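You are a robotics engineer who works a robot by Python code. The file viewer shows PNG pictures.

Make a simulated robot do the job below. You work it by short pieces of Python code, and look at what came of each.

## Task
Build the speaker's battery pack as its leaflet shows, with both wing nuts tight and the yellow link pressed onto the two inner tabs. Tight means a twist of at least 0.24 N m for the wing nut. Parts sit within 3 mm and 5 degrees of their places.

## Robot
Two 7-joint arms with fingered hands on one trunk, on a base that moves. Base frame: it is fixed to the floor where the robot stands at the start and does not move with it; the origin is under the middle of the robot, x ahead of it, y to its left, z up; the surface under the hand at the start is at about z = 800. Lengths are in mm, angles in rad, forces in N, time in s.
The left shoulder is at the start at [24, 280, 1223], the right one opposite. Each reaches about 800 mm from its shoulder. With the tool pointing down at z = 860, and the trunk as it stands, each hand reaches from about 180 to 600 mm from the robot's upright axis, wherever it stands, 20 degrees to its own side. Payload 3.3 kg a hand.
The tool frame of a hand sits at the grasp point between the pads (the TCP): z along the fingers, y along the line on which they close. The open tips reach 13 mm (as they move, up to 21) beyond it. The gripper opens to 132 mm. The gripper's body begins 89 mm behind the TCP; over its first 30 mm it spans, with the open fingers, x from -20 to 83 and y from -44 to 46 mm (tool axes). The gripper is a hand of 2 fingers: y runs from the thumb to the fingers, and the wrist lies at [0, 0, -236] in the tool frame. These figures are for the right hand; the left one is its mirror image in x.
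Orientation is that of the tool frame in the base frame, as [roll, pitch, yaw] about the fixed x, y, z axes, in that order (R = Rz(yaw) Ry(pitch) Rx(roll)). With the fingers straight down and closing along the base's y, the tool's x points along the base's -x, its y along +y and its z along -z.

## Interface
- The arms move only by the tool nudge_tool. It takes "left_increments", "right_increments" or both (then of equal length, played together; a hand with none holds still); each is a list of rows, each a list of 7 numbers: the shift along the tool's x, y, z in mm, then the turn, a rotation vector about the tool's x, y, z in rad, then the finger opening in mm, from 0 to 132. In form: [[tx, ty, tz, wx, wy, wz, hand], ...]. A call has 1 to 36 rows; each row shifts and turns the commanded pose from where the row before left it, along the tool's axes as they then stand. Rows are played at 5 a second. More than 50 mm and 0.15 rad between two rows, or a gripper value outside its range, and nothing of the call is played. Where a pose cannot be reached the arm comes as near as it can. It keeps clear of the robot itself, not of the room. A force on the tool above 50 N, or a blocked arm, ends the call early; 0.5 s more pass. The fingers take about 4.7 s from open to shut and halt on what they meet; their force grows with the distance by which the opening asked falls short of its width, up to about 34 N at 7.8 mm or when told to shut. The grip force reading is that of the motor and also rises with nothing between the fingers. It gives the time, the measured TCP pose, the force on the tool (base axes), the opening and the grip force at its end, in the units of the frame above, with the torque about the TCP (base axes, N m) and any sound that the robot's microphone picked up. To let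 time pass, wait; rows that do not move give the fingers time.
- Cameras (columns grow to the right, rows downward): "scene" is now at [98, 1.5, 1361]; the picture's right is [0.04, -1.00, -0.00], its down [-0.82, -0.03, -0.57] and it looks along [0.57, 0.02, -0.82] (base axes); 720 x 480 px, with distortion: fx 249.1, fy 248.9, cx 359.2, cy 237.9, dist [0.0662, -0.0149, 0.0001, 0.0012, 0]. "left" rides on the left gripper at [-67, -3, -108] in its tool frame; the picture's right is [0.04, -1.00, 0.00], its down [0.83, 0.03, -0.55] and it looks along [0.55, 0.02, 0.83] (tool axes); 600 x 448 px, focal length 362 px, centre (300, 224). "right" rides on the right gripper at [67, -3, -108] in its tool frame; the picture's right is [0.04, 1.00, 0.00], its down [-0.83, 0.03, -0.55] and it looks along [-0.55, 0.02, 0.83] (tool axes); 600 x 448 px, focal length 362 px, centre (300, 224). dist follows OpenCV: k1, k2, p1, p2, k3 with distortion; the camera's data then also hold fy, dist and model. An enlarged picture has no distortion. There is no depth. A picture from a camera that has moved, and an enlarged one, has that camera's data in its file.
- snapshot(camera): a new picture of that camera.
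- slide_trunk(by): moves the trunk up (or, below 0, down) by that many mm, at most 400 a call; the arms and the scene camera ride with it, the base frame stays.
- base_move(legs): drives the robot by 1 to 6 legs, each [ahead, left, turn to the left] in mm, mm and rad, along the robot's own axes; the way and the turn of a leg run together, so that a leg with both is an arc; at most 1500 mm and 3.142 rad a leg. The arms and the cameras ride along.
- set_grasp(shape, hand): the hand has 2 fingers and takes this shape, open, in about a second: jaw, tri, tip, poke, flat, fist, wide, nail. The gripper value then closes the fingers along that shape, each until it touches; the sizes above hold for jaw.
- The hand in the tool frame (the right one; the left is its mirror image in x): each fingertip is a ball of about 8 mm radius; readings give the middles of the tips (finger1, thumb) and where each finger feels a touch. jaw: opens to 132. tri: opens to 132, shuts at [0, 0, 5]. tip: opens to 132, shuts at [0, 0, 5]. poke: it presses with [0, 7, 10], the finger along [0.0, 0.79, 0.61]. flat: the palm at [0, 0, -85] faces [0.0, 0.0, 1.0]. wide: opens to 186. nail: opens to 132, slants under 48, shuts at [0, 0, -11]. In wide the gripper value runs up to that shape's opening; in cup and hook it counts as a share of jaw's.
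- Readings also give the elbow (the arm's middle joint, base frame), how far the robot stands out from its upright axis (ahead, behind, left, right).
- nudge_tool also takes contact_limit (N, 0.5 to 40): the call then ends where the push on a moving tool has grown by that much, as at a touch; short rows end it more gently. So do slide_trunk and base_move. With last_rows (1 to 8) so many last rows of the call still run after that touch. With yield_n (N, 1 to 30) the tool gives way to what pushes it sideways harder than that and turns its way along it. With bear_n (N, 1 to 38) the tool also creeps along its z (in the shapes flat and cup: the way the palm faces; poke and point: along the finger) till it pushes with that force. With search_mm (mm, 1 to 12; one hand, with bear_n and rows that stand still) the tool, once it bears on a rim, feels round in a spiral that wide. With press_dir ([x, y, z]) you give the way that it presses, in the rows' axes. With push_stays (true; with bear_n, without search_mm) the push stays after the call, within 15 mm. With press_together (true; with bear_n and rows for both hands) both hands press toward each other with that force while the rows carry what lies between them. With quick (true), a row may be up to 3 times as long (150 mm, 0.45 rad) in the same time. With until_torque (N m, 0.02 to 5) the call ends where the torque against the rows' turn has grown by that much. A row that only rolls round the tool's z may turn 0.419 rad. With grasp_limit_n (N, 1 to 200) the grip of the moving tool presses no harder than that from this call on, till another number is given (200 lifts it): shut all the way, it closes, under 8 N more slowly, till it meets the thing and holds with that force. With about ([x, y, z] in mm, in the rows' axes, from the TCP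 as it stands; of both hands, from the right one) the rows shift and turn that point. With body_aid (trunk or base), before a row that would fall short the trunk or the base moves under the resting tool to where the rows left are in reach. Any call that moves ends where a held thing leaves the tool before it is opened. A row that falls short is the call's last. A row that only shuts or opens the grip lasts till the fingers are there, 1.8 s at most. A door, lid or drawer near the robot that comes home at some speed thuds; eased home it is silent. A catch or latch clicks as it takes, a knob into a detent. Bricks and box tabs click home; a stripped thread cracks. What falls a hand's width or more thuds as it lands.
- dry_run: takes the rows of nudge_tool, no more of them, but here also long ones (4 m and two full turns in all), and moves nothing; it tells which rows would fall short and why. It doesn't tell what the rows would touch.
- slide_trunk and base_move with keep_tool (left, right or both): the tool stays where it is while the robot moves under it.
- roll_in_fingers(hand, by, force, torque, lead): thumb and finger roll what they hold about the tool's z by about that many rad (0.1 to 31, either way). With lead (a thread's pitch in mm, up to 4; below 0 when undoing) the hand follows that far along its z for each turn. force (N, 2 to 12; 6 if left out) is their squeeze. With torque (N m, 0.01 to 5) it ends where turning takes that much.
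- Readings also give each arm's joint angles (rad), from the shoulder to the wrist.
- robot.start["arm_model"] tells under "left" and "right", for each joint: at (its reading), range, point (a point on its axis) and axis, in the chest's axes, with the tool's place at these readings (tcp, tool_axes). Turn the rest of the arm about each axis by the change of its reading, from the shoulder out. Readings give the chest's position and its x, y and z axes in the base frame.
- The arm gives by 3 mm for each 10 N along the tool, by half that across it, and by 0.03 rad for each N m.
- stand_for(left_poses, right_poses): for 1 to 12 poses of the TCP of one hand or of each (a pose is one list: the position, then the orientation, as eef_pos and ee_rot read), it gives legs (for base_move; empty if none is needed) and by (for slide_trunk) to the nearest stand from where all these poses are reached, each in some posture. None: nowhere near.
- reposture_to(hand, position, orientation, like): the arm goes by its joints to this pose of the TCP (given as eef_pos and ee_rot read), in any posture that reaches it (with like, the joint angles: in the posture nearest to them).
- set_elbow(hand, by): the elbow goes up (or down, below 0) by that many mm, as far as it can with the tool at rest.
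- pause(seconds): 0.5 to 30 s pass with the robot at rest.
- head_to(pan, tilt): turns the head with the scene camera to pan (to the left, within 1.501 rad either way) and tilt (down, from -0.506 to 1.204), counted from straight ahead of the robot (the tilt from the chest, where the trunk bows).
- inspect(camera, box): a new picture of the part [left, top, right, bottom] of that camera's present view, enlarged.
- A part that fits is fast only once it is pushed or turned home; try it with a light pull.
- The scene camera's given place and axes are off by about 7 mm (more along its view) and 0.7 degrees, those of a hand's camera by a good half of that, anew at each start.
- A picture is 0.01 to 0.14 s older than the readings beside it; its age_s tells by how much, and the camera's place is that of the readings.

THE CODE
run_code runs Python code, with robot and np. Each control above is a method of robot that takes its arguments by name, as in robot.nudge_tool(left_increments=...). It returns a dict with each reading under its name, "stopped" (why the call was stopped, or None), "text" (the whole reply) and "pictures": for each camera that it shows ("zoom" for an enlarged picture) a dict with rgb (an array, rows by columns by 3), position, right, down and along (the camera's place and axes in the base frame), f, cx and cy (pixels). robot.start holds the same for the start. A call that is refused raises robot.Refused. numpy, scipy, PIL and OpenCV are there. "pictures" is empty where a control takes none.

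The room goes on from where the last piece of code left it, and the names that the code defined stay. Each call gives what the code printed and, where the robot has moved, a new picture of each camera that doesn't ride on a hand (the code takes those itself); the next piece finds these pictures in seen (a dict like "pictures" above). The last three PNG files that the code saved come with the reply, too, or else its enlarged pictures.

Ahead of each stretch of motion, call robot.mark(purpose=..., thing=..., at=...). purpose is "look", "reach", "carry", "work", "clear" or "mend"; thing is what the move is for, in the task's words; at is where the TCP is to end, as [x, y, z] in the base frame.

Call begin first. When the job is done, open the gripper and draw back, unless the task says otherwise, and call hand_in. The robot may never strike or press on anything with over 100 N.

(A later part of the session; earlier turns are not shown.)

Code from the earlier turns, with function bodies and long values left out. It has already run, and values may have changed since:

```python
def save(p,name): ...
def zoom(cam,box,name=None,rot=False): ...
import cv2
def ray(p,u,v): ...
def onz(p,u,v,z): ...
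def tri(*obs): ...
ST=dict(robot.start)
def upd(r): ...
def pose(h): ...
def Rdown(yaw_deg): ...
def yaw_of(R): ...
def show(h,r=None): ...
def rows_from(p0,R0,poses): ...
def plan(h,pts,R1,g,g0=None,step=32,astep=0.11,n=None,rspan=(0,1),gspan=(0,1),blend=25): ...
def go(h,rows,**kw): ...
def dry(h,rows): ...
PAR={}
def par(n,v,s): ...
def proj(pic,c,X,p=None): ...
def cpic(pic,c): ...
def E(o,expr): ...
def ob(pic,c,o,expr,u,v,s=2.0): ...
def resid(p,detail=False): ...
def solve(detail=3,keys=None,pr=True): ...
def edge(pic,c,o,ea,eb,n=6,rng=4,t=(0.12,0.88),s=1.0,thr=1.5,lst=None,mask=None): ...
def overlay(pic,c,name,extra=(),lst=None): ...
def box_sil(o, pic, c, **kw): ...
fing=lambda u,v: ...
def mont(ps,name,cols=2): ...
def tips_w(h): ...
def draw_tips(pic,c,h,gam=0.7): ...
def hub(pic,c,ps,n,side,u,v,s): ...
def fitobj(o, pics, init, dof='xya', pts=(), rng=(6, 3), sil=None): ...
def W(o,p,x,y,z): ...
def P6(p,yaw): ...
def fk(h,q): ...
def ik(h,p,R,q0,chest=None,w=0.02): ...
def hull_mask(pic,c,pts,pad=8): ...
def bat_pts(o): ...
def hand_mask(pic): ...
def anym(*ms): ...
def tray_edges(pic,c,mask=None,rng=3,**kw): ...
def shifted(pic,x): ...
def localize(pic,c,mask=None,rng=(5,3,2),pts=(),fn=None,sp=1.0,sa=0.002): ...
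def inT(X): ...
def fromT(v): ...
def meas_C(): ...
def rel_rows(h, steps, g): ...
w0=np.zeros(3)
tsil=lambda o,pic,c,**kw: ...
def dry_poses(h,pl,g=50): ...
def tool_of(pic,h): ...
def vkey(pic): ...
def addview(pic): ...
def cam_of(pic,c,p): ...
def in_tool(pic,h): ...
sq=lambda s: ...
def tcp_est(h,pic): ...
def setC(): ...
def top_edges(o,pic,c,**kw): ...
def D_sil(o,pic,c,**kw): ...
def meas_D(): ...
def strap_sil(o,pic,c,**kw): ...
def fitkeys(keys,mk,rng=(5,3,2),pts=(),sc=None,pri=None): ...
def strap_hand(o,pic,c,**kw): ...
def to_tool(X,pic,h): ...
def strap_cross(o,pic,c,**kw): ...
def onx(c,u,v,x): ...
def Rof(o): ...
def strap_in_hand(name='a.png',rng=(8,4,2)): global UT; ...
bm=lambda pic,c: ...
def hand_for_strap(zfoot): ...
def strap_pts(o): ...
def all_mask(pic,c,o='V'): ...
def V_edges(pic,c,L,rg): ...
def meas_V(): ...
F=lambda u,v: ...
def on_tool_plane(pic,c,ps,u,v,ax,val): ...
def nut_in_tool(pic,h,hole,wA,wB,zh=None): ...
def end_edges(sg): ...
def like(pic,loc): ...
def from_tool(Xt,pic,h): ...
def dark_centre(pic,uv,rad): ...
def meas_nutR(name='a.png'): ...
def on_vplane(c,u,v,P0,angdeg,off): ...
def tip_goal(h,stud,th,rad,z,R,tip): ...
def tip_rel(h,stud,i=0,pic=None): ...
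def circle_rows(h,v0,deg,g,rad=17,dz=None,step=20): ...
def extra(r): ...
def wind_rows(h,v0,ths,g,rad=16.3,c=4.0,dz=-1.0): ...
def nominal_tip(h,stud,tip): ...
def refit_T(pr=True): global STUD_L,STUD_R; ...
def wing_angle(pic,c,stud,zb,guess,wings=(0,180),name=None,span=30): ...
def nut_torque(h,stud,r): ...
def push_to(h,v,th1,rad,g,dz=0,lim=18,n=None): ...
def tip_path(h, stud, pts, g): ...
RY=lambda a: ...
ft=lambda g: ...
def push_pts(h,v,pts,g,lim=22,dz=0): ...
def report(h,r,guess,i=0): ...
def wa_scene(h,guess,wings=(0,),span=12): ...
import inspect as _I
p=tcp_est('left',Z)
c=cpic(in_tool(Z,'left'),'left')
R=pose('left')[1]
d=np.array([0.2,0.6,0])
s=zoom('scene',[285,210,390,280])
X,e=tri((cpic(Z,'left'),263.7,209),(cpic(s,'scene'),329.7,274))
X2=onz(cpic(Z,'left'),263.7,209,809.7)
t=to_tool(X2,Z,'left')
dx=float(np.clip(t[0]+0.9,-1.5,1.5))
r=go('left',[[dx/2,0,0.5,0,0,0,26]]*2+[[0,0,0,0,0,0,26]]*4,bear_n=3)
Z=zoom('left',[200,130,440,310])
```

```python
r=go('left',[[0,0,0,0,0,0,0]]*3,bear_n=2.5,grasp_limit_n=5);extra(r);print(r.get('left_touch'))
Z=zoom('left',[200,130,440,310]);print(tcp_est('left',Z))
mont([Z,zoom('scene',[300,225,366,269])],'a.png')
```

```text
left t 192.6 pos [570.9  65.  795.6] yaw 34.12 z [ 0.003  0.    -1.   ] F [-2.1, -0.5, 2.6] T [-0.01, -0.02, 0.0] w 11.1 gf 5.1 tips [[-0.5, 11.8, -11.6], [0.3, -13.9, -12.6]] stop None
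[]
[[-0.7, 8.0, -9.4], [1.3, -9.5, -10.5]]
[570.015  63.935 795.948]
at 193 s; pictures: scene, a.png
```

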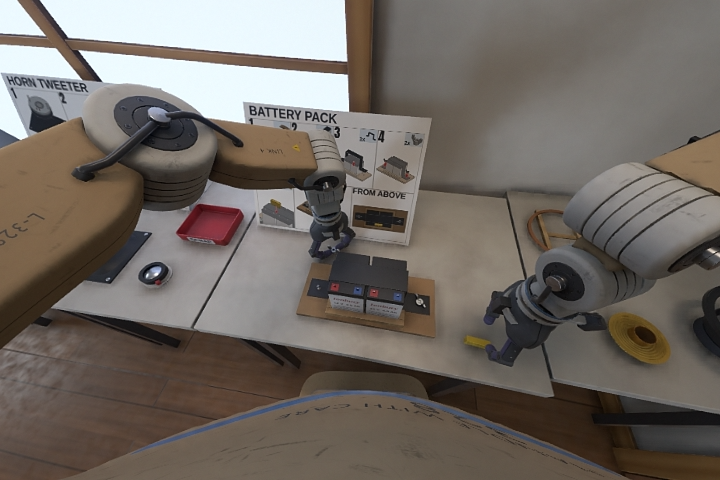

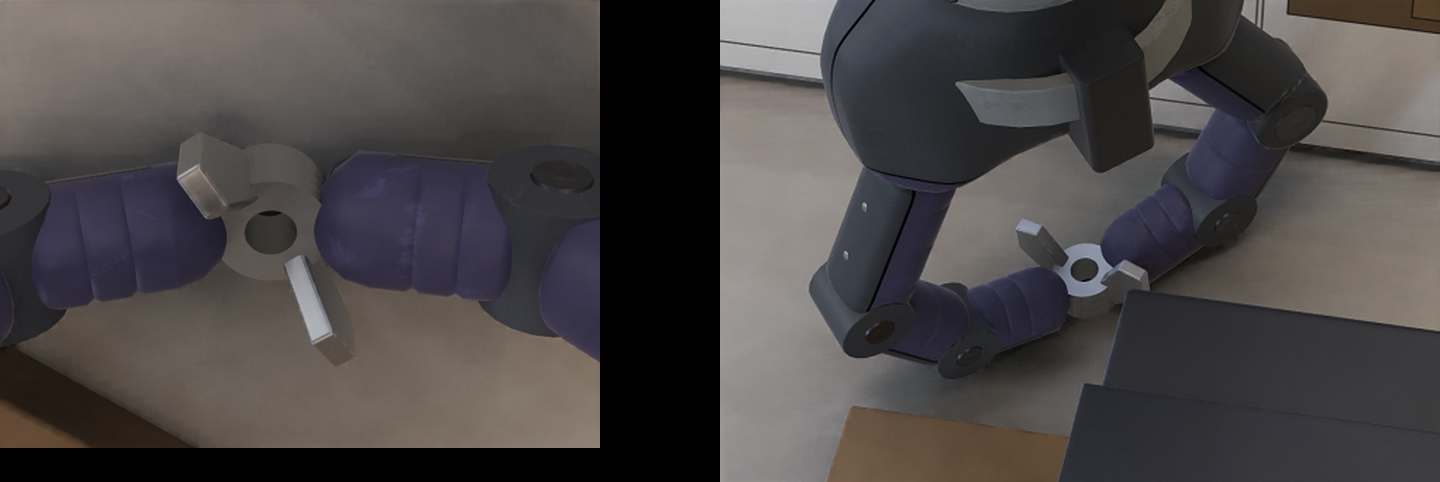

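```python
Z0=zoom('left',[200,130,440,310]);H0=nut_in_tool(Z0,'left',(270.7,233),(201,193),(321.5,326),zh=-13.7)
robot.mark(purpose='carry',thing='left wing nut',at=[462.8,87.7,814.2])
r=go('left',[[0,0,-k,0,0,0,0] for k in (3,6,8,8,8,8)]);extra(r);print(r.get('left_touch'))
Z=zoom('left',[200,130,440,310]);print(tcp_est('left',Z))
mont([Z,zoom('scene',[290,215,365,265]),Z0,refit_T()],'a.png');print(STUD_L)
```

```text
hole [ -0.503  -0.801 -13.7  ] wings [-13.15    6.689 -24.1  ] [  6.461  -6.496 -24.1  ] mid [ -3.345   0.097 -24.1  ] span 23.63 ang -33.91
left t 194.2 pos [571.2  63.  836.8] yaw 34.12 z [ 0.003  0.    -1.   ] F [0.0, 0.3, -0.7] T [0.04, 0.01, 0.0] w 11.0 gf 4.7 tips [[-0.5, 11.8, -11.6], [-0.5, -15.3, -12.0]] stop None
[]
[[-0.1, 5.7, -10.4], [1.2, -7.4, -12.3]]
[571.065  64.135 836.548]
T {'x': 447.26, 'y': -26.59, 'a': np.float64(-7.68)} med 0.15 39
[462.775  87.665 823.824]
at 194 s; pictures: scene, a.png
```

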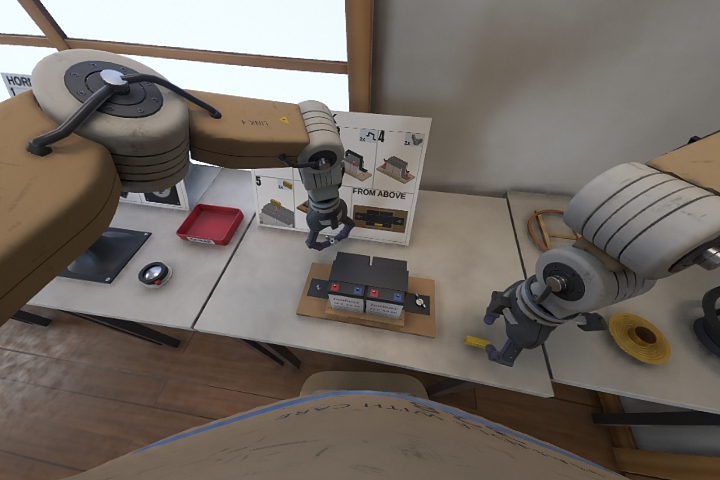

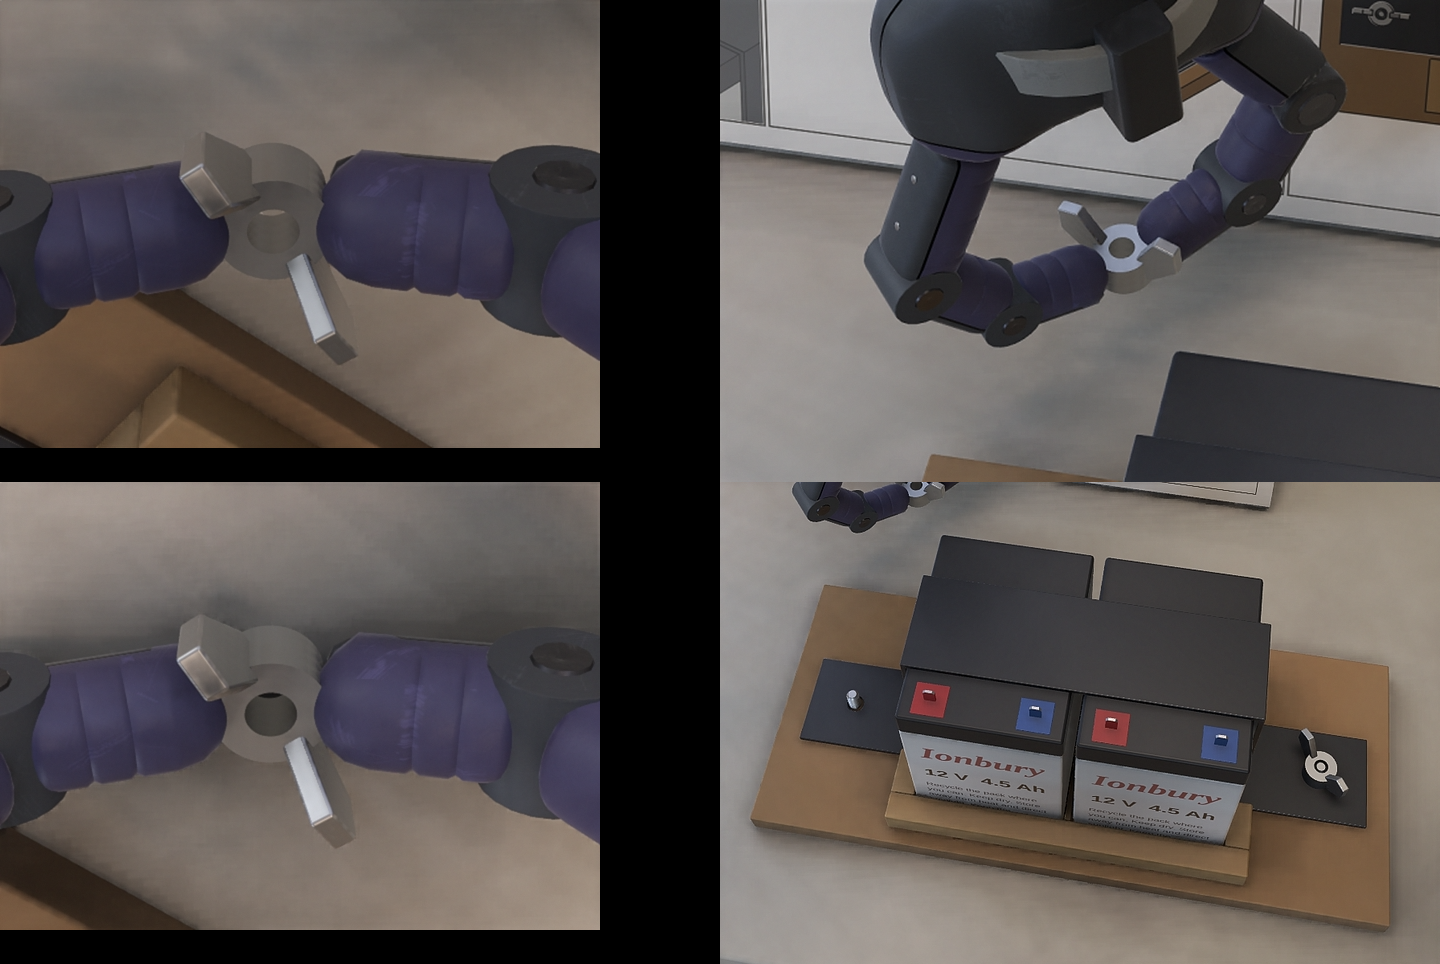

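```python
NITL=onz(cpic(in_tool(Z,'left'),'left'),273,231,-13.6);print(NITL)
R1=RY(27);tg=STUD_L-R1.apply(NITL*[1,1,0]);tg[2]=828
via=E('T','55,121,42')(PAR)
rows=plan('left',[via,(tg[0],tg[1],840),tg],R1,0,step=14,astep=0.10,blend=14,rspan=(0,0.95))
print(len(rows));dry('left',rows)
r=go('left',rows+[[0]*7]);extra(r);print(r.get('left_touch'))
Z=zoom('left',[200,110,440,290]);print(tcp_est('left',Z),tg)
s=zoom('scene',[297,268,342,298])
mont([Z,s,robot.snapshot(camera='left')['pictures']['left']],'a.png')
```

```text
[ -0.727  -1.103 -13.6  ]
16
every row is in reach
left fingertips at the last pose, as now bent (base frame): [[450.0, 84.0, 839.0], [475.0, 93.0, 840.0]]
left t 197.6 pos [461.4  87.2 827.5] yaw 109.24 z [-0.001  0.005 -1.   ] F [0.5, 0.1, -0.3] T [0.01, -0.01, -0.01] w 11.0 gf 5.1 tips [[-0.5, 11.8, -11.6], [-0.5, -15.3, -12.0]] stop None
[]
[[-0.8, 6.1, -11.3], [1.1, -8.5, -11.8]]
[460.608  86.876 827.732] [461.974  86.614 828.   ]
at 198 s; pictures: scene, a.png
```

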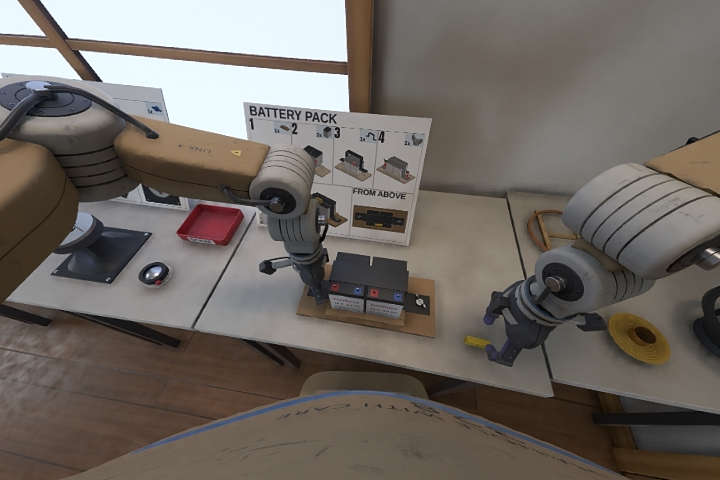

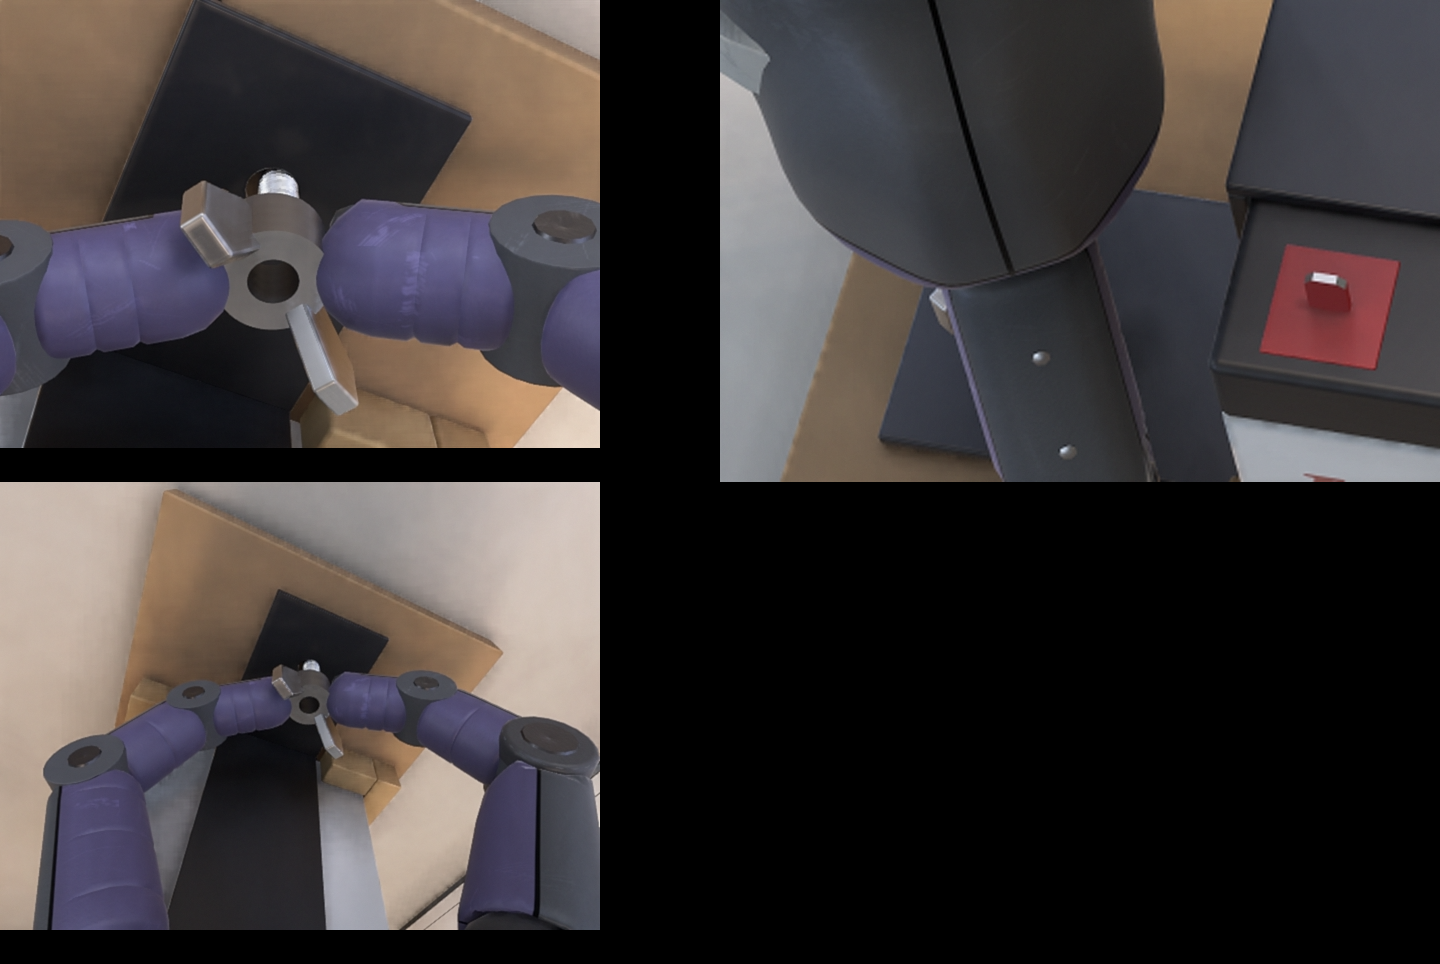

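```python
Z2=zoom('left',[260,165,360,240])
L=robot.snapshot(camera='left')['pictures']['left']
def ring(pic,c,X,rad,im,col):
    q=proj(pic,c,np.array([[X[0]+rad*np.cos(t),X[1]+rad*np.sin(t),X[2]] for t in np.linspace(0,6.28,36)]))
    for u,v in q: cv2.circle(im,(int(round(u)),int(round(v))),1,col,-1)
def draw(pic): return np.ascontiguousarray(np.asarray(pic['rgb']).astype(np.uint8)).copy()
im=draw(Z2);T=in_tool(Z2,'left')
ring(T,'left',NITL,3.35,im,(0,255,0));ring(T,'left',NITL,7.7,im,(0,255,0));ring(T,'left',NITL+[0,0,9.7],7.7,im,(0,255,255))
zt=tcp_est('left',Z2)[2]
ring(T,'left',[NITL[0],NITL[1],zt-811.6],3,im,(255,0,0))
mont([Z2,im],'a.png')
c=cpic(L,'left')
for n,(u,v,z,q) in dict(a=(165,490-482,811.6,'-64.9,149.7,11.46'),b=(503,653-482,811.6,'64.9,149.7,11.46')).items():
    print(onz(c,u,v,z)-E('T',q)(PAR))
```

```text
[ 0.331 -0.621 -0.034]
[-0.386 -0.862 -0.034]
at 198 s; pictures: a.png
```

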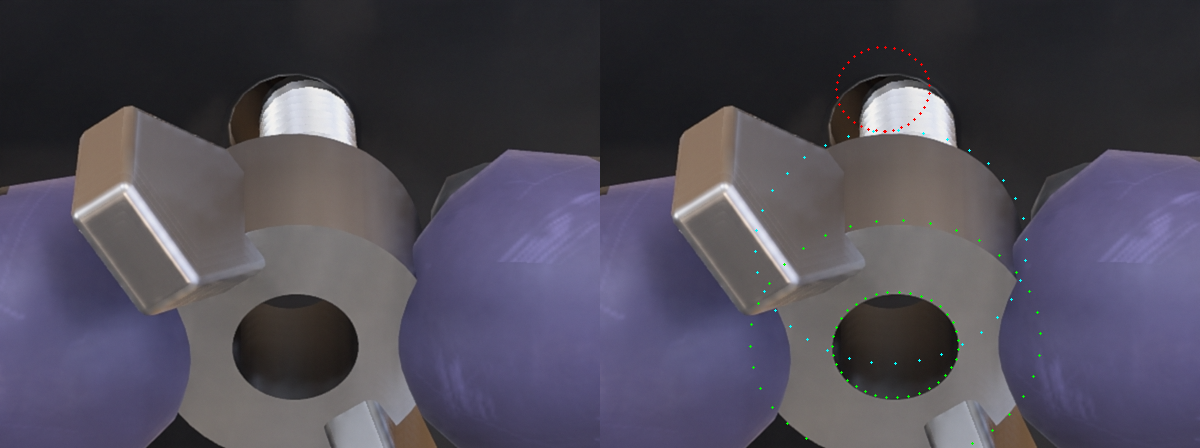

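```python
Z=zoom('left',[140,0,520,285])
def lmask(pic):
    a=np.asarray(pic['rgb']).astype(float);m=np.zeros(a.shape[:2],bool);m[int(m.shape[0]*0.62):]=True;return m
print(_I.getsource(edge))
q=localize(Z,'left',mask=lmask(Z),fn=end_edges(1),rng=(8,4,2))
St=onz(cpic(in_tool(Z2,'left'),'left'),307.5,121,to_tool([STUD_L[0],STUD_L[1],811.6],q,'left')[2])
print('stud foot in tool',St,'world',from_tool(St,q,'left'),'model',STUD_L,'nut',from_tool(NITL,q,'left'))
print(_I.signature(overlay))
Za=zoom('left',[255,95,315,140]);Zb=zoom('left',[350,135,410,180]);mont([Z,Za,Zb],'a.png')
```

```text
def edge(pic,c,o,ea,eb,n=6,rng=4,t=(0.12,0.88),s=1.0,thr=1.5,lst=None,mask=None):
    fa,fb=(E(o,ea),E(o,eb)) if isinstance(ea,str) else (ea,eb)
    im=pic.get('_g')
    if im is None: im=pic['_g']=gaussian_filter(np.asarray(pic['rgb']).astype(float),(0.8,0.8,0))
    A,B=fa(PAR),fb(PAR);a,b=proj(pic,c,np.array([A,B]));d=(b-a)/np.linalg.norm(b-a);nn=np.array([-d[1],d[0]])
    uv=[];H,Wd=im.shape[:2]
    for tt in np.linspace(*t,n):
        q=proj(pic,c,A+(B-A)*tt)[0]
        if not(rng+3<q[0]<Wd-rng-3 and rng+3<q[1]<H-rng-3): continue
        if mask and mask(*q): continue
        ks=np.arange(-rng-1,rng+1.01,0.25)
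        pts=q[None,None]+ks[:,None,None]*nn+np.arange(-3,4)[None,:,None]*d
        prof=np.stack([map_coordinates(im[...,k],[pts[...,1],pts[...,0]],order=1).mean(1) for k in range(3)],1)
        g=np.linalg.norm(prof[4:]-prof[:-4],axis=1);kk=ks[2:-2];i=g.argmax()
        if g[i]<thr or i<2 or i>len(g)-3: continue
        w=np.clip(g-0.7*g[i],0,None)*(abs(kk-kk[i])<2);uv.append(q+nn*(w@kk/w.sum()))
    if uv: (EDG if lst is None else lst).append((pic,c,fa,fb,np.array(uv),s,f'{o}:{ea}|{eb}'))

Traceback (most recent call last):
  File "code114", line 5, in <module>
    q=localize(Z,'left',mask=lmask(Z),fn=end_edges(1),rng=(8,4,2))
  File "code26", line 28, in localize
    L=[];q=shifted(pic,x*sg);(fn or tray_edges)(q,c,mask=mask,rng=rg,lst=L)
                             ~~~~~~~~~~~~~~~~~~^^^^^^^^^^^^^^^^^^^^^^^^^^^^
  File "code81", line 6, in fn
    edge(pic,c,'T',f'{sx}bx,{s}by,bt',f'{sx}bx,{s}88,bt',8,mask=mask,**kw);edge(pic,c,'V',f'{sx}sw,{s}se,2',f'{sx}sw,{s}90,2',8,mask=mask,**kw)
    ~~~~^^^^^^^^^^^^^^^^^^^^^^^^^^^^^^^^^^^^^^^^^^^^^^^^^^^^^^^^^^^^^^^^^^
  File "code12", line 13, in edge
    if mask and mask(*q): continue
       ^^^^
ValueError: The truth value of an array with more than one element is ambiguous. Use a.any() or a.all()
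at 198 s; pictures: 483_zoom.png
```

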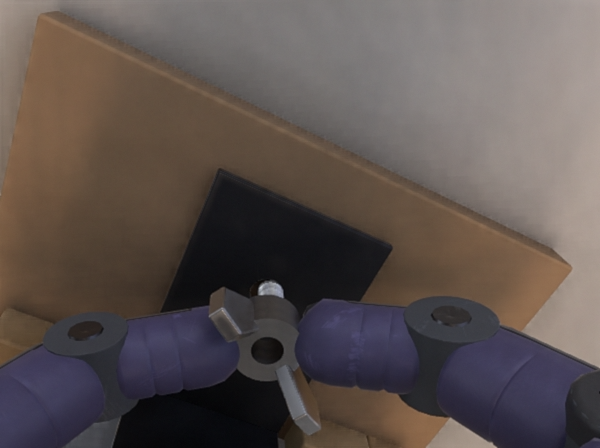

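```python
def flange_ref(h='left',box=[245,85,425,220],name=None):
    Z=zoom(h,box);L=[];s='' if h=='left' else '-'
    edge(Z,h,'V',f'-sw,{s}se,2',f'-sw,{s}122,2',10,rng=16,lst=L,t=(0.15,0.8));edge(Z,h,'V',f'sw,{s}se,2',f'sw,{s}128,2',10,rng=16,lst=L,t=(0.2,0.7));edge(Z,h,'V',f'-sw,{s}se,0.3',f'sw,{s}se,0.3',14,rng=16,lst=L)
    c=cpic(Z,h);W=[np.array([onz(c,u,v,z) for u,v in l[4]]) for l,z in zip(L,(813.7,813.7,811.9))]
    T=[np.array([inT(x) for x in w]) for w in W]
    xa,xb,ye=np.median(T[0][:,0]),np.median(T[1][:,0]),np.median(T[2][:,1])
    print('flange edges',xa.round(2),xb.round(2),ye.round(2),'width',(xb-xa).round(2),'sd',[np.std(t[:,k]).round(2) for t,k in zip(T,(0,0,1))])
    im=draw(Z)
    for l in L:
        for u,v in l[4]: cv2.circle(im,(int(u),int(v)),2,(0,255,0),-1)
    return Z,np.array([(xa+xb)/2,ye]),im
Z,ref,im=flange_ref()
Sw=inT(onz(cpic(Z2,'left'),307.5,121,811.6));Nw=inT(from_tool(NITL,Z,'left'));Hw=inT(onz(cpic(Z2,'left'),295.5,134,813.7))
SREL=Sw[:2]-ref
print('stud',Sw,'hole',Hw,'nut',Nw,'stud rel flange',SREL,'move',Sw[:2]-Nw[:2],Z['position'],tcp_est('left',Z),pose('left')[0])
mont([im,Z2],'a.png')
```

```text
flange edges -22.51 21.21 136.4 width 43.72 sd [np.float64(0.01), np.float64(0.01), np.float64(0.1)]
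stud [  0.538 113.419  11.426] hole [ -0.294 113.218  13.526] nut [ -1.921 114.85   41.442] stud rel flange [  1.188 -22.98 ] move [ 2.459 -1.431] [440.5 150.2 936.3] [460.608  86.876 827.732] [461.4  87.2 827.5]
at 198 s; pictures: a.png
```

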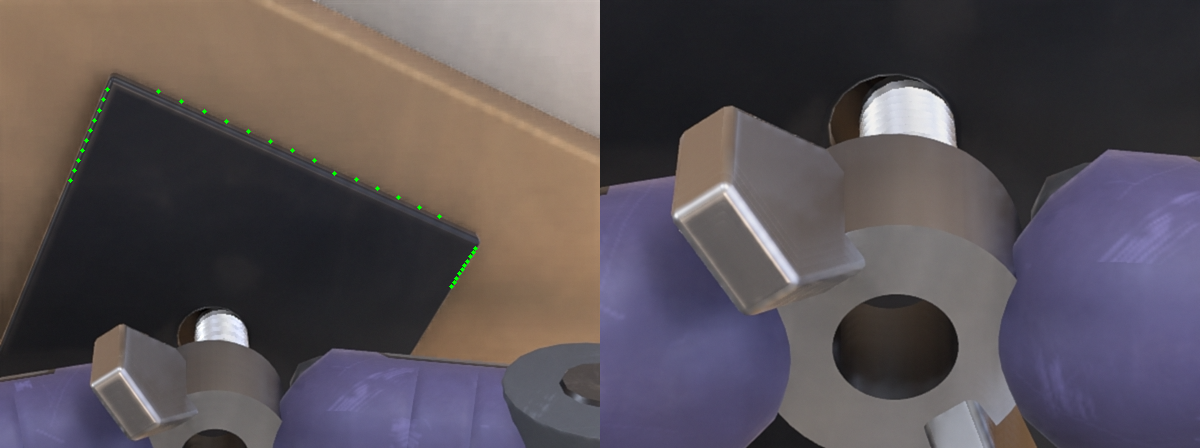

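```python
d=fromT([2.4,-1.3,0])
r=go('left',rel_rows('left',[(d*.5+[0,0,-1.5],w0),(d+[0,0,-3.5],w0),(d+[0,0,-5],w0),(d+[0,0,-6],w0),(d+[0,0,-6],w0)],0),contact_limit=4);extra(r)
def nutL():
    Z,ref,im=flange_ref();Nw=inT(from_tool(NITL,Z,'left'));m=ref+SREL-Nw[:2]
    print('nut',Nw,'to move',m,'tcp',tcp_est('left',Z),'camz-108',Z['position'][2]-108.3);Z2=zoom('left',[260,165,360,240]);mont([im,Z2],'a.png');return m
m=nutL()
```

```text
left t 198.8 pos [462.7  85.4 821.6] yaw 109.12 z [-0.001  0.004 -1.   ] F [0.1, -0.3, 0.2] T [0.02, 0.02, 0.01] w 11.0 gf 5.2 tips [[-0.5, 11.8, -11.6], [-0.5, -15.3, -12.0]] stop None
[]
flange edges -22.85 20.6 136.14 width 43.45 sd [np.float64(0.08), np.float64(0.01), np.float64(0.33)]
nut [  0.722 114.186  34.256] to move [-0.657 -1.021] tcp [462.462  85.405 821.216] camz-108 820.8000000000001
at 199 s; pictures: scene, a.png
```

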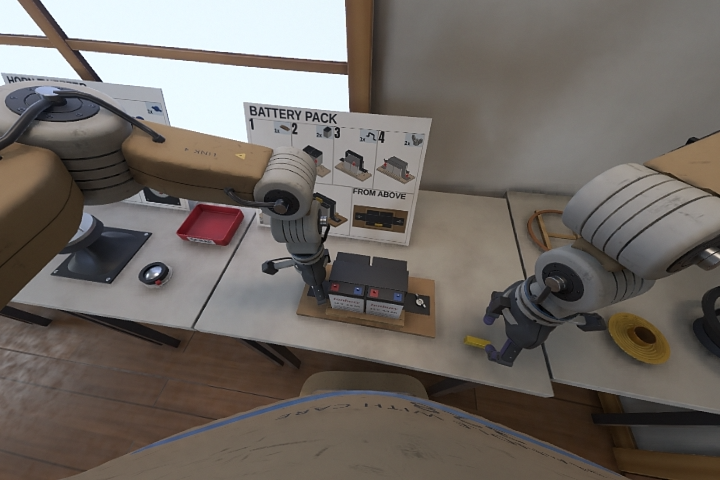

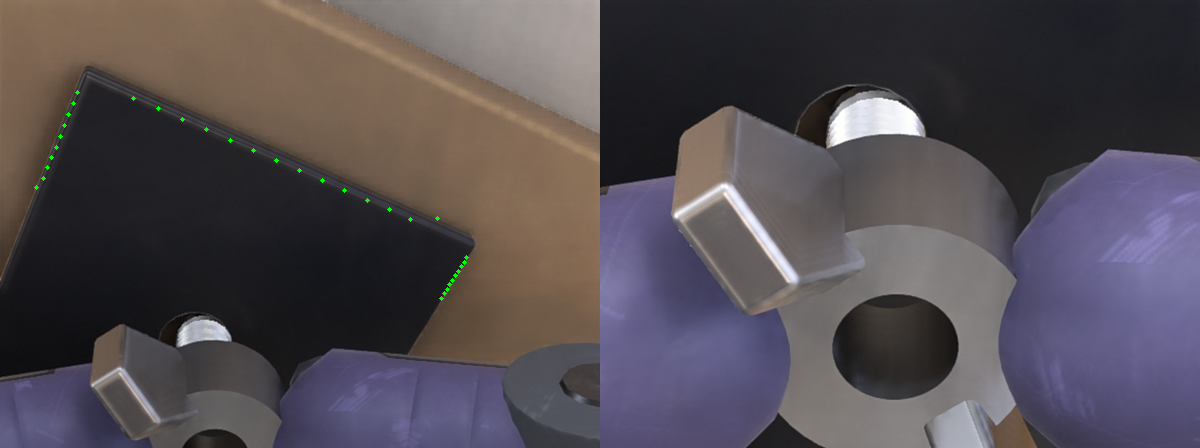

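```python
Z2=zoom('left',[260,165,360,240]);T=in_tool(Z2,'left');c=cpic(T,'left')
for zt in (821.2,821.7):
    St=onz(c,276.5,134,zt-811.6);print(St-NITL)
print('before',onz(c,307.5,121,827.5-811.6)-NITL)
im=draw(Z2);ring(T,'left',[NITL[0],NITL[1],821.4-811.6],3,im,(255,0,0));ring(T,'left',St,3,im,(0,255,0));mont([im,zoom('scene',[297,268,342,298])],'a.png')
```

```text
[-0.262  0.519 23.2  ]
[ 0.005  0.519 23.7  ]
before [ 2.254 -1.521 29.5  ]
at 199 s; pictures: a.png
```

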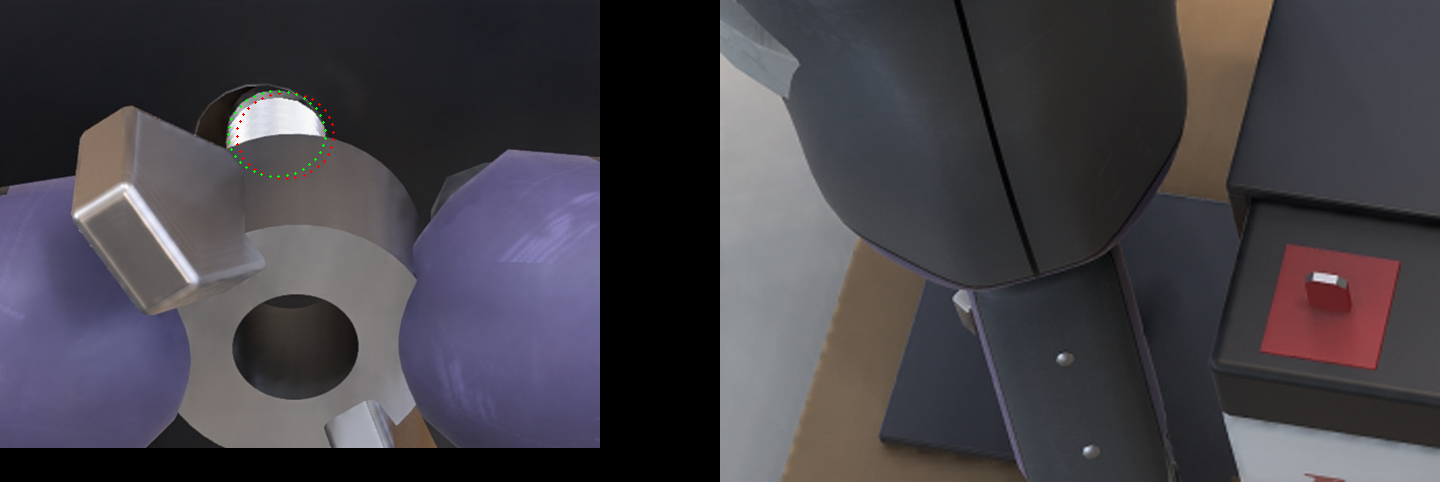

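```python
r=go('left',[[0.1,0.35,0,0,0,0,0]]+[[0,0,0,0,0,0,0]]*11,bear_n=2);extra(r);print(r.get('left_touch'),r.get('left_mean force'))
Z2=zoom('left',[260,165,360,240]);print(tcp_est('left',Z2));mont([Z2,zoom('scene',[297,268,342,298])],'a.png')
```

```text
left t 201.4 pos [463.4  86.  814.7] yaw 109.12 z [-0.001  0.004 -1.   ] F [-1.1, 1.6, 0.3] T [0.0, -0.01, 0.02] w 10.4 gf 5.2 tips [[-0.5, 11.8, -11.6], [-0.5, -15.3, -12.0]] stop None
[]
[[-1.4, 6.4, -10.7], [1.8, -7.4, -11.9]] [-0.29, 0.32, -0.1]
[462.862  86.055 814.516]
at 201 s; pictures: scene, a.png
```

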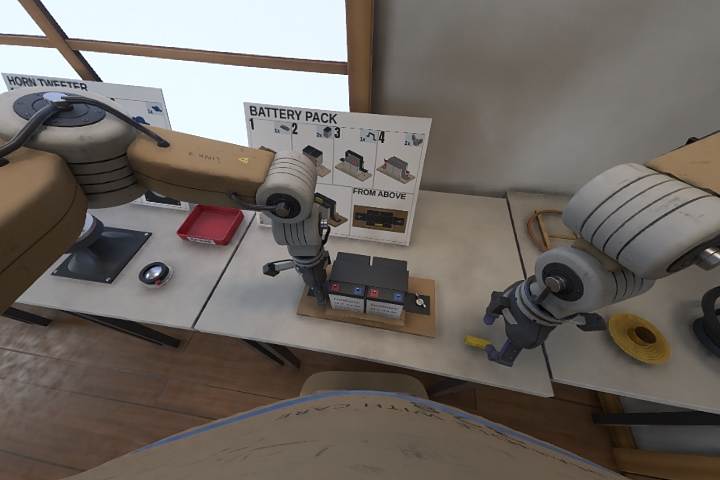

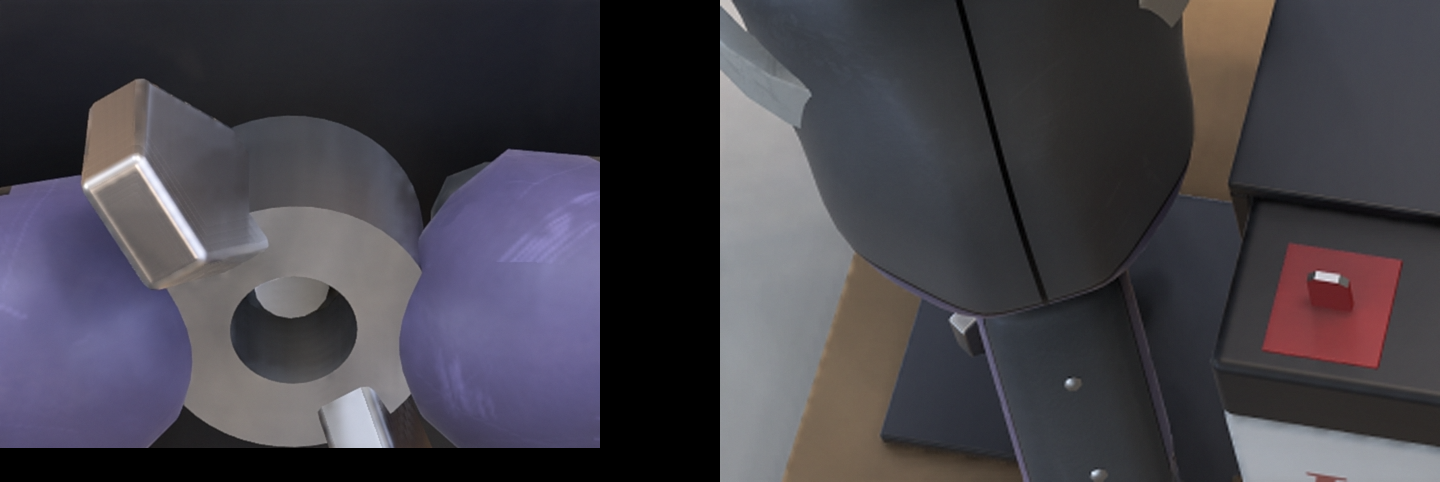

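```python
robot.mark(purpose='work',thing='left wing nut',at=[462.5,87.5,813.5])
r=go('left',[[-0.45,0,0,0,0,0,0]]*2+[[0,0,0,0,0,0,0]]*4,bear_n=2.2);extra(r);print(r.get('left_touch'),r.get('left_mean force'))
Za=zoom('left',[260,165,360,240]);pa=tcp_est('left',Za);print(pa)
Fm=np.array(r.get('left_mean force'))
ims=[Za]
if np.hypot(*Fm[:2])<2.5 and Fm[2]>0.7:
    r=go('left',[[0,0,0,0,0,a,0] for a in (0.05,0.1,0.12,0.13,0.13,0.13,0.12,0.1,0.06)]+[[0]*7],bear_n=2,about=[-1.0,-1.1,0],until_torque=0.15);extra(r);print(r.get('left_touch'),r.get('left_mean force'))
    Z2=zoom('left',[260,165,360,240]);print(tcp_est('left',Z2));ims+=[Z2,zoom('scene',[297,268,342,298]),zoom('left',[200,110,440,290])]
mont(ims,'a.png')
```

```text
left t 202.8 pos [462.5  84.8 813.7] yaw 109.12 z [-0.001  0.004 -1.   ] F [-0.5, 0.2, 2.7] T [0.01, 0.0, 0.0] w 11.0 gf 5.0 tips [[-0.5, 11.8, -11.6], [-0.5, -15.3, -12.0]] stop None
[]
[[-1.2, 5.7, -10.9], [1.1, -8.3, -11.8]] [-1.07, 0.4, 1.92]
[462.662  85.405 813.366]
left t 205.0 pos [461.6  88.4 813.9] yaw 55.38 z [-0.001 -0.004 -1.   ] F [1.4, 0.6, 1.9] T [0.02, 0.01, 0.06] w 10.9 gf 3.1 tips [[-0.5, 11.8, -11.6], [-0.2, -15.0, -10.1]] stop None
[]
[[0.1, 5.6, -11.1], [1.7, -10.0, -11.3]] None
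[461.514  87.65  814.232]
at 205 s; pictures: scene, a.png
```

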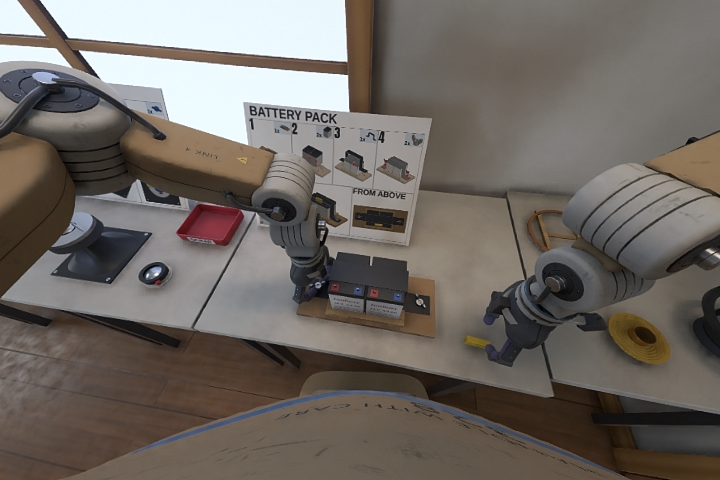

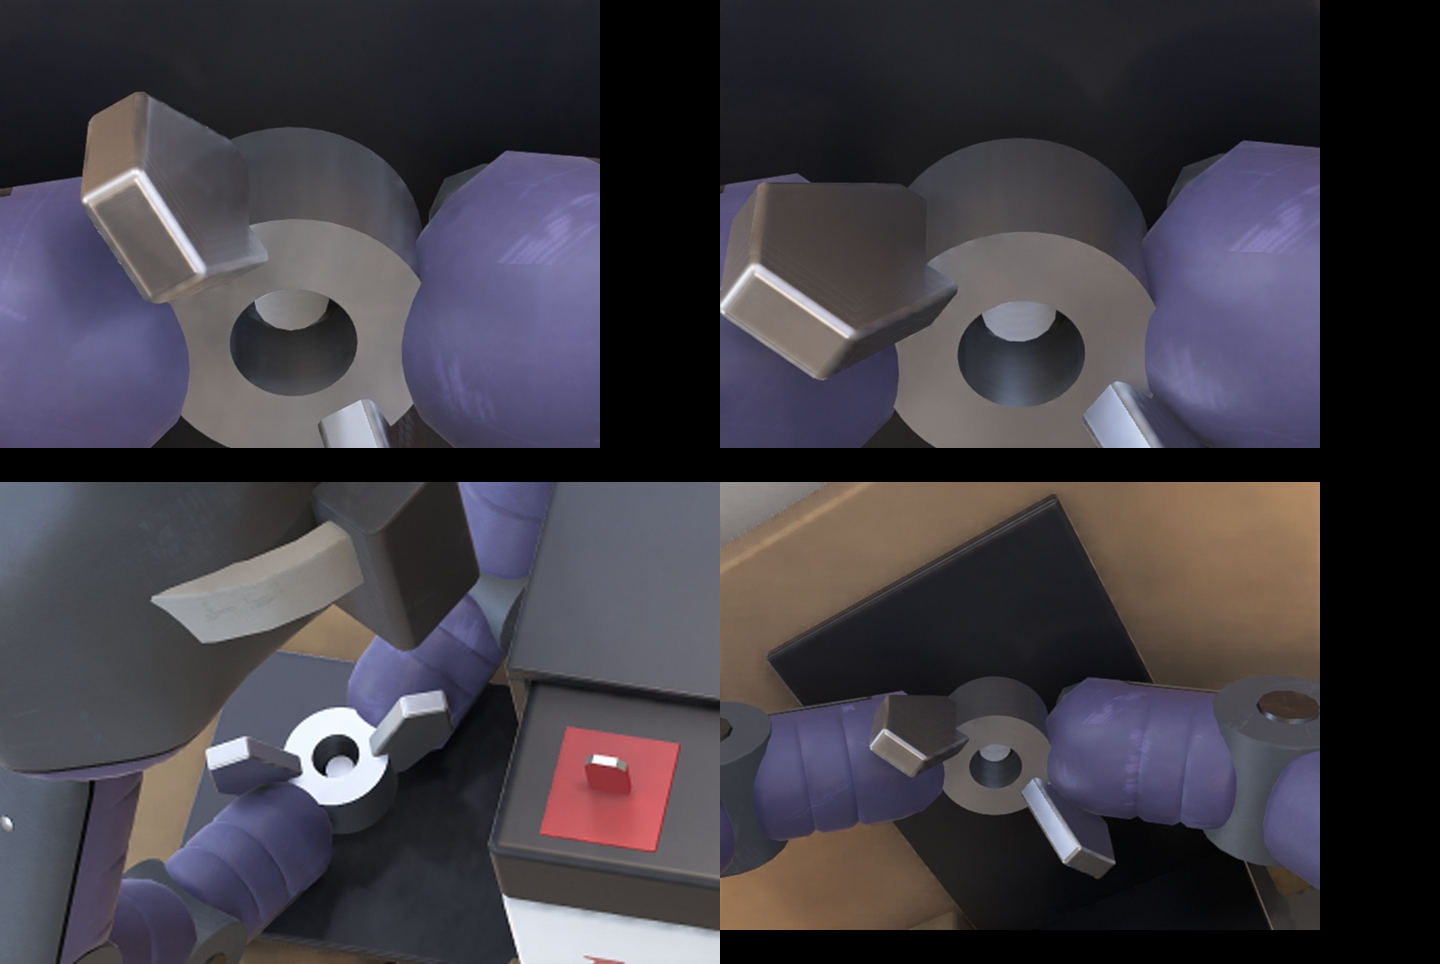

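```python
a,o=wa_scene('left',115,wings=(0,180),span=25);WA=a
th0=WA-90   # start midway between the wings
goal=tip_goal('left',STUD_L,th0,18.5,852,RY(0),[0,57,5]);print(goal)
robot.mark(purpose='clear',thing='left wing nut',at=list(map(float,goal)))
r=go('left',[[0,0,-0.4,0,0,0,30],[0,0,0,0,0,0,30]],grasp_limit_n=200);extra(r)
p,R=pose('left')
if ST['left_gripper_width']>24:
    rows=plan('left',[p+[0,0,30],goal],RY(0),100,g0=30,step=14,rspan=(0.3,1),gspan=(0.3,1),blend=8)
    r=go('left',rows,contact_limit=6);extra(r)
    if not r['stopped']:
        robot.mark(purpose='reach',thing='left wing nut',at=list(map(float,goal-[0,0,21])))
        r=upd(robot.set_grasp(shape='jaw',hand='left'));show('left')
a2,o2=wa_scene('left',WA,wings=(0,180),span=25)
mont([o,o2,robot.snapshot(camera='left')['pictures']['left'],refit_T()],'a.png')
```

```text
wing angle 125.5 shift [0. 0.]
[535.626  88.677 857.   ]
left t 206.4 pos [460.6  86.8 813.6] yaw 55.55 z [-0.001 -0.003 -1.   ] F [-0.4, 0.2, -1.2] T [-0.01, 0.0, -0.01] w 30.1 gf 0.1 tips [[-0.2, 23.0, -10.9], [-0.1, -24.4, -11.9]] stop None
[]
left t 211.1 pos [537.5  90.1 857.2] yaw 82.08 z [ 0.001  0.002 -1.   ] F [-0.1, -0.1, 0.5] T [-0.02, 0.03, 0.02] w 97.9 gf 0.1 tips [[0.3, 57.0, 5.5], [0.2, -59.4, 5.2]] stop None
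[]
left t 211.9 pos [537.6  90.  857.5] yaw 82.08 z [ 0.003  0.002 -1.   ] F [-0.4, 0.5, -0.8] T [-0.04, -0.03, -0.01] w 130.0 gf 0.1 tips [[-0.2, 74.6, 4.1], [-0.1, -74.3, 4.6]] stop None
wing angle 125.0 shift [0. 0.]
T {'x': 447.31, 'y': -26.57, 'a': np.float64(-7.7)} med 0.12 37
at 212 s; pictures: scene, a.png
```

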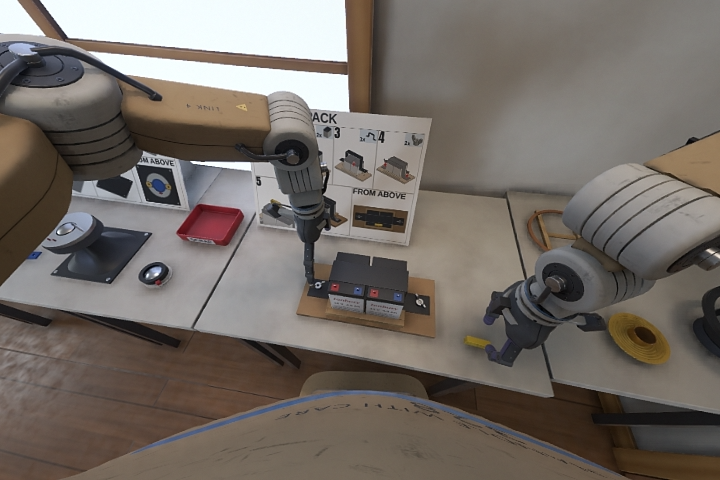

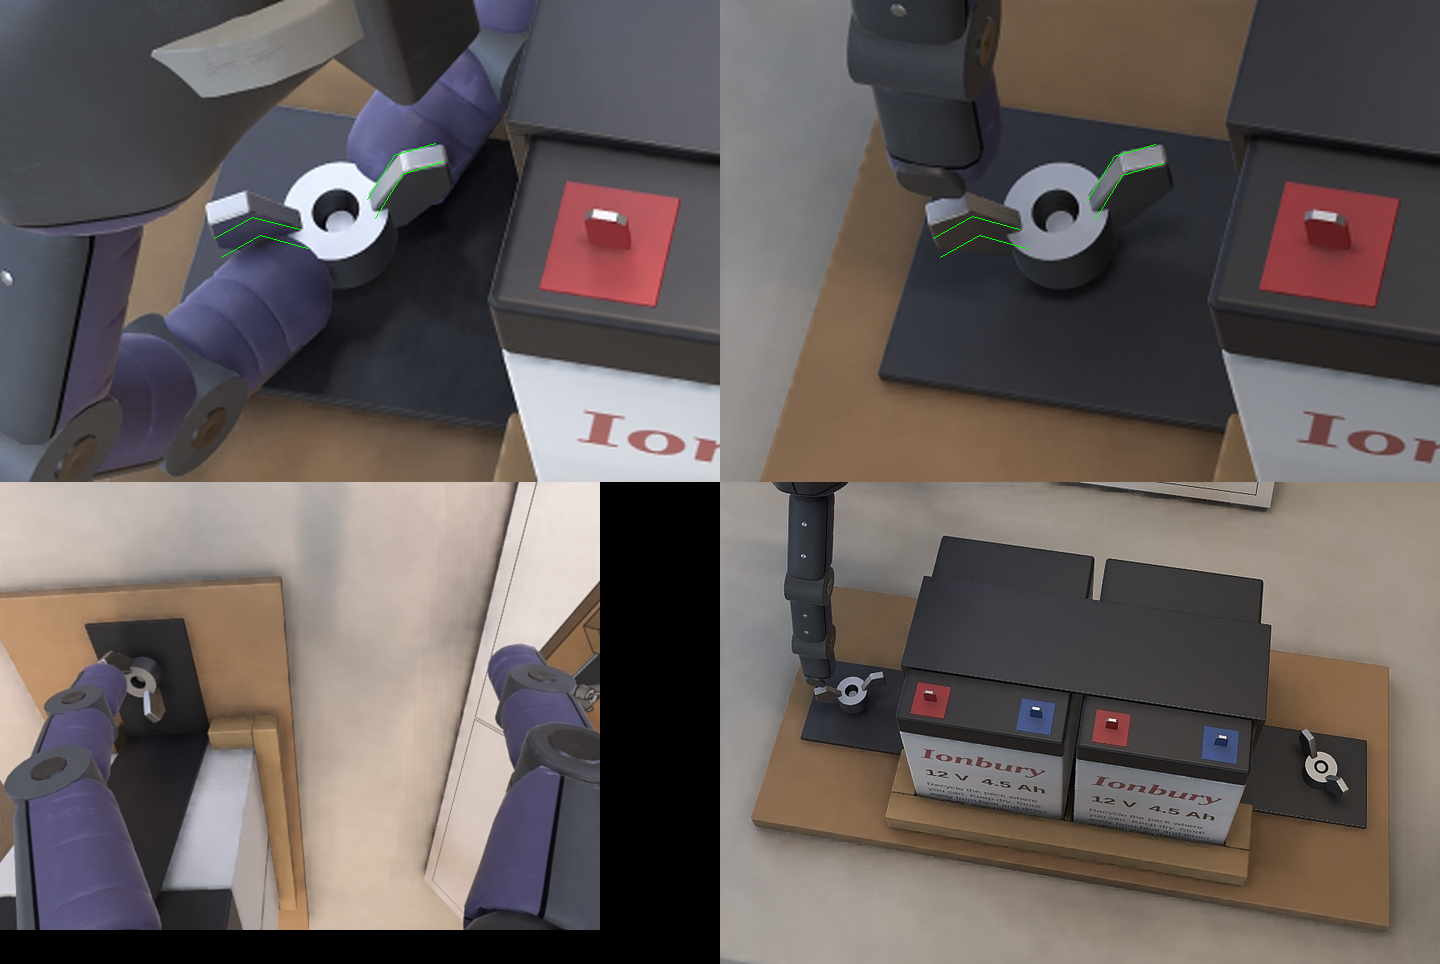

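```python
r=go('left',[[0,0,0,0,0,0,100],[0,0,1.5,0,0,0,100],[0,0,1.5,0,0,0,100]])
v=tip_rel('left',STUD_L,0)
g=np.array([17.5*np.cos(np.radians(20)),17.5*np.sin(np.radians(20)),831-823.8]);d=fromT(g-v);print(d)
assert abs(ST['left_fingertips'][0][1]-57.5)<3
r=go('left',rel_rows('left',[(d*[min(1,2*k),min(1,2*k),k],w0) for k in (.2,.45,.7,.9,1)],100),contact_limit=4);extra(r)
v=tip_rel('left',STUD_L,0);print(r.get('left_touch'))
mont([zoom('left',[60,110,300,290]),zoom('scene',[290,265,350,305])],'a.png')
```

```text
left t 213.9 pos [537.9  89.2 854.1] yaw 82.08 z [ 0.003  0.002 -1.   ] F [-0.8, -0.4, 0.0] T [0.0, 0.03, -0.02] w 98.1 gf 0.0 tips [[0.0, 57.9, 4.9], [-0.5, -59.1, 4.3]] stop None
tip [15.686 11.717 24.906] r 19.6 th 36.8
[ -0.016  -5.782 -17.706]
left t 215.4 pos [536.2  83.6 835.6] yaw 82.08 z [ 0.001  0.002 -1.   ] F [1.0, 0.4, -0.5] T [0.0, -0.01, -0.01] w 98.1 gf 0.0 tips [[0.0, 57.9, 4.9], [-0.5, -59.1, 4.3]] stop None
[]
tip [15.747  5.536  7.374] r 16.7 th 19.4
None
at 215 s; pictures: scene, a.png
```

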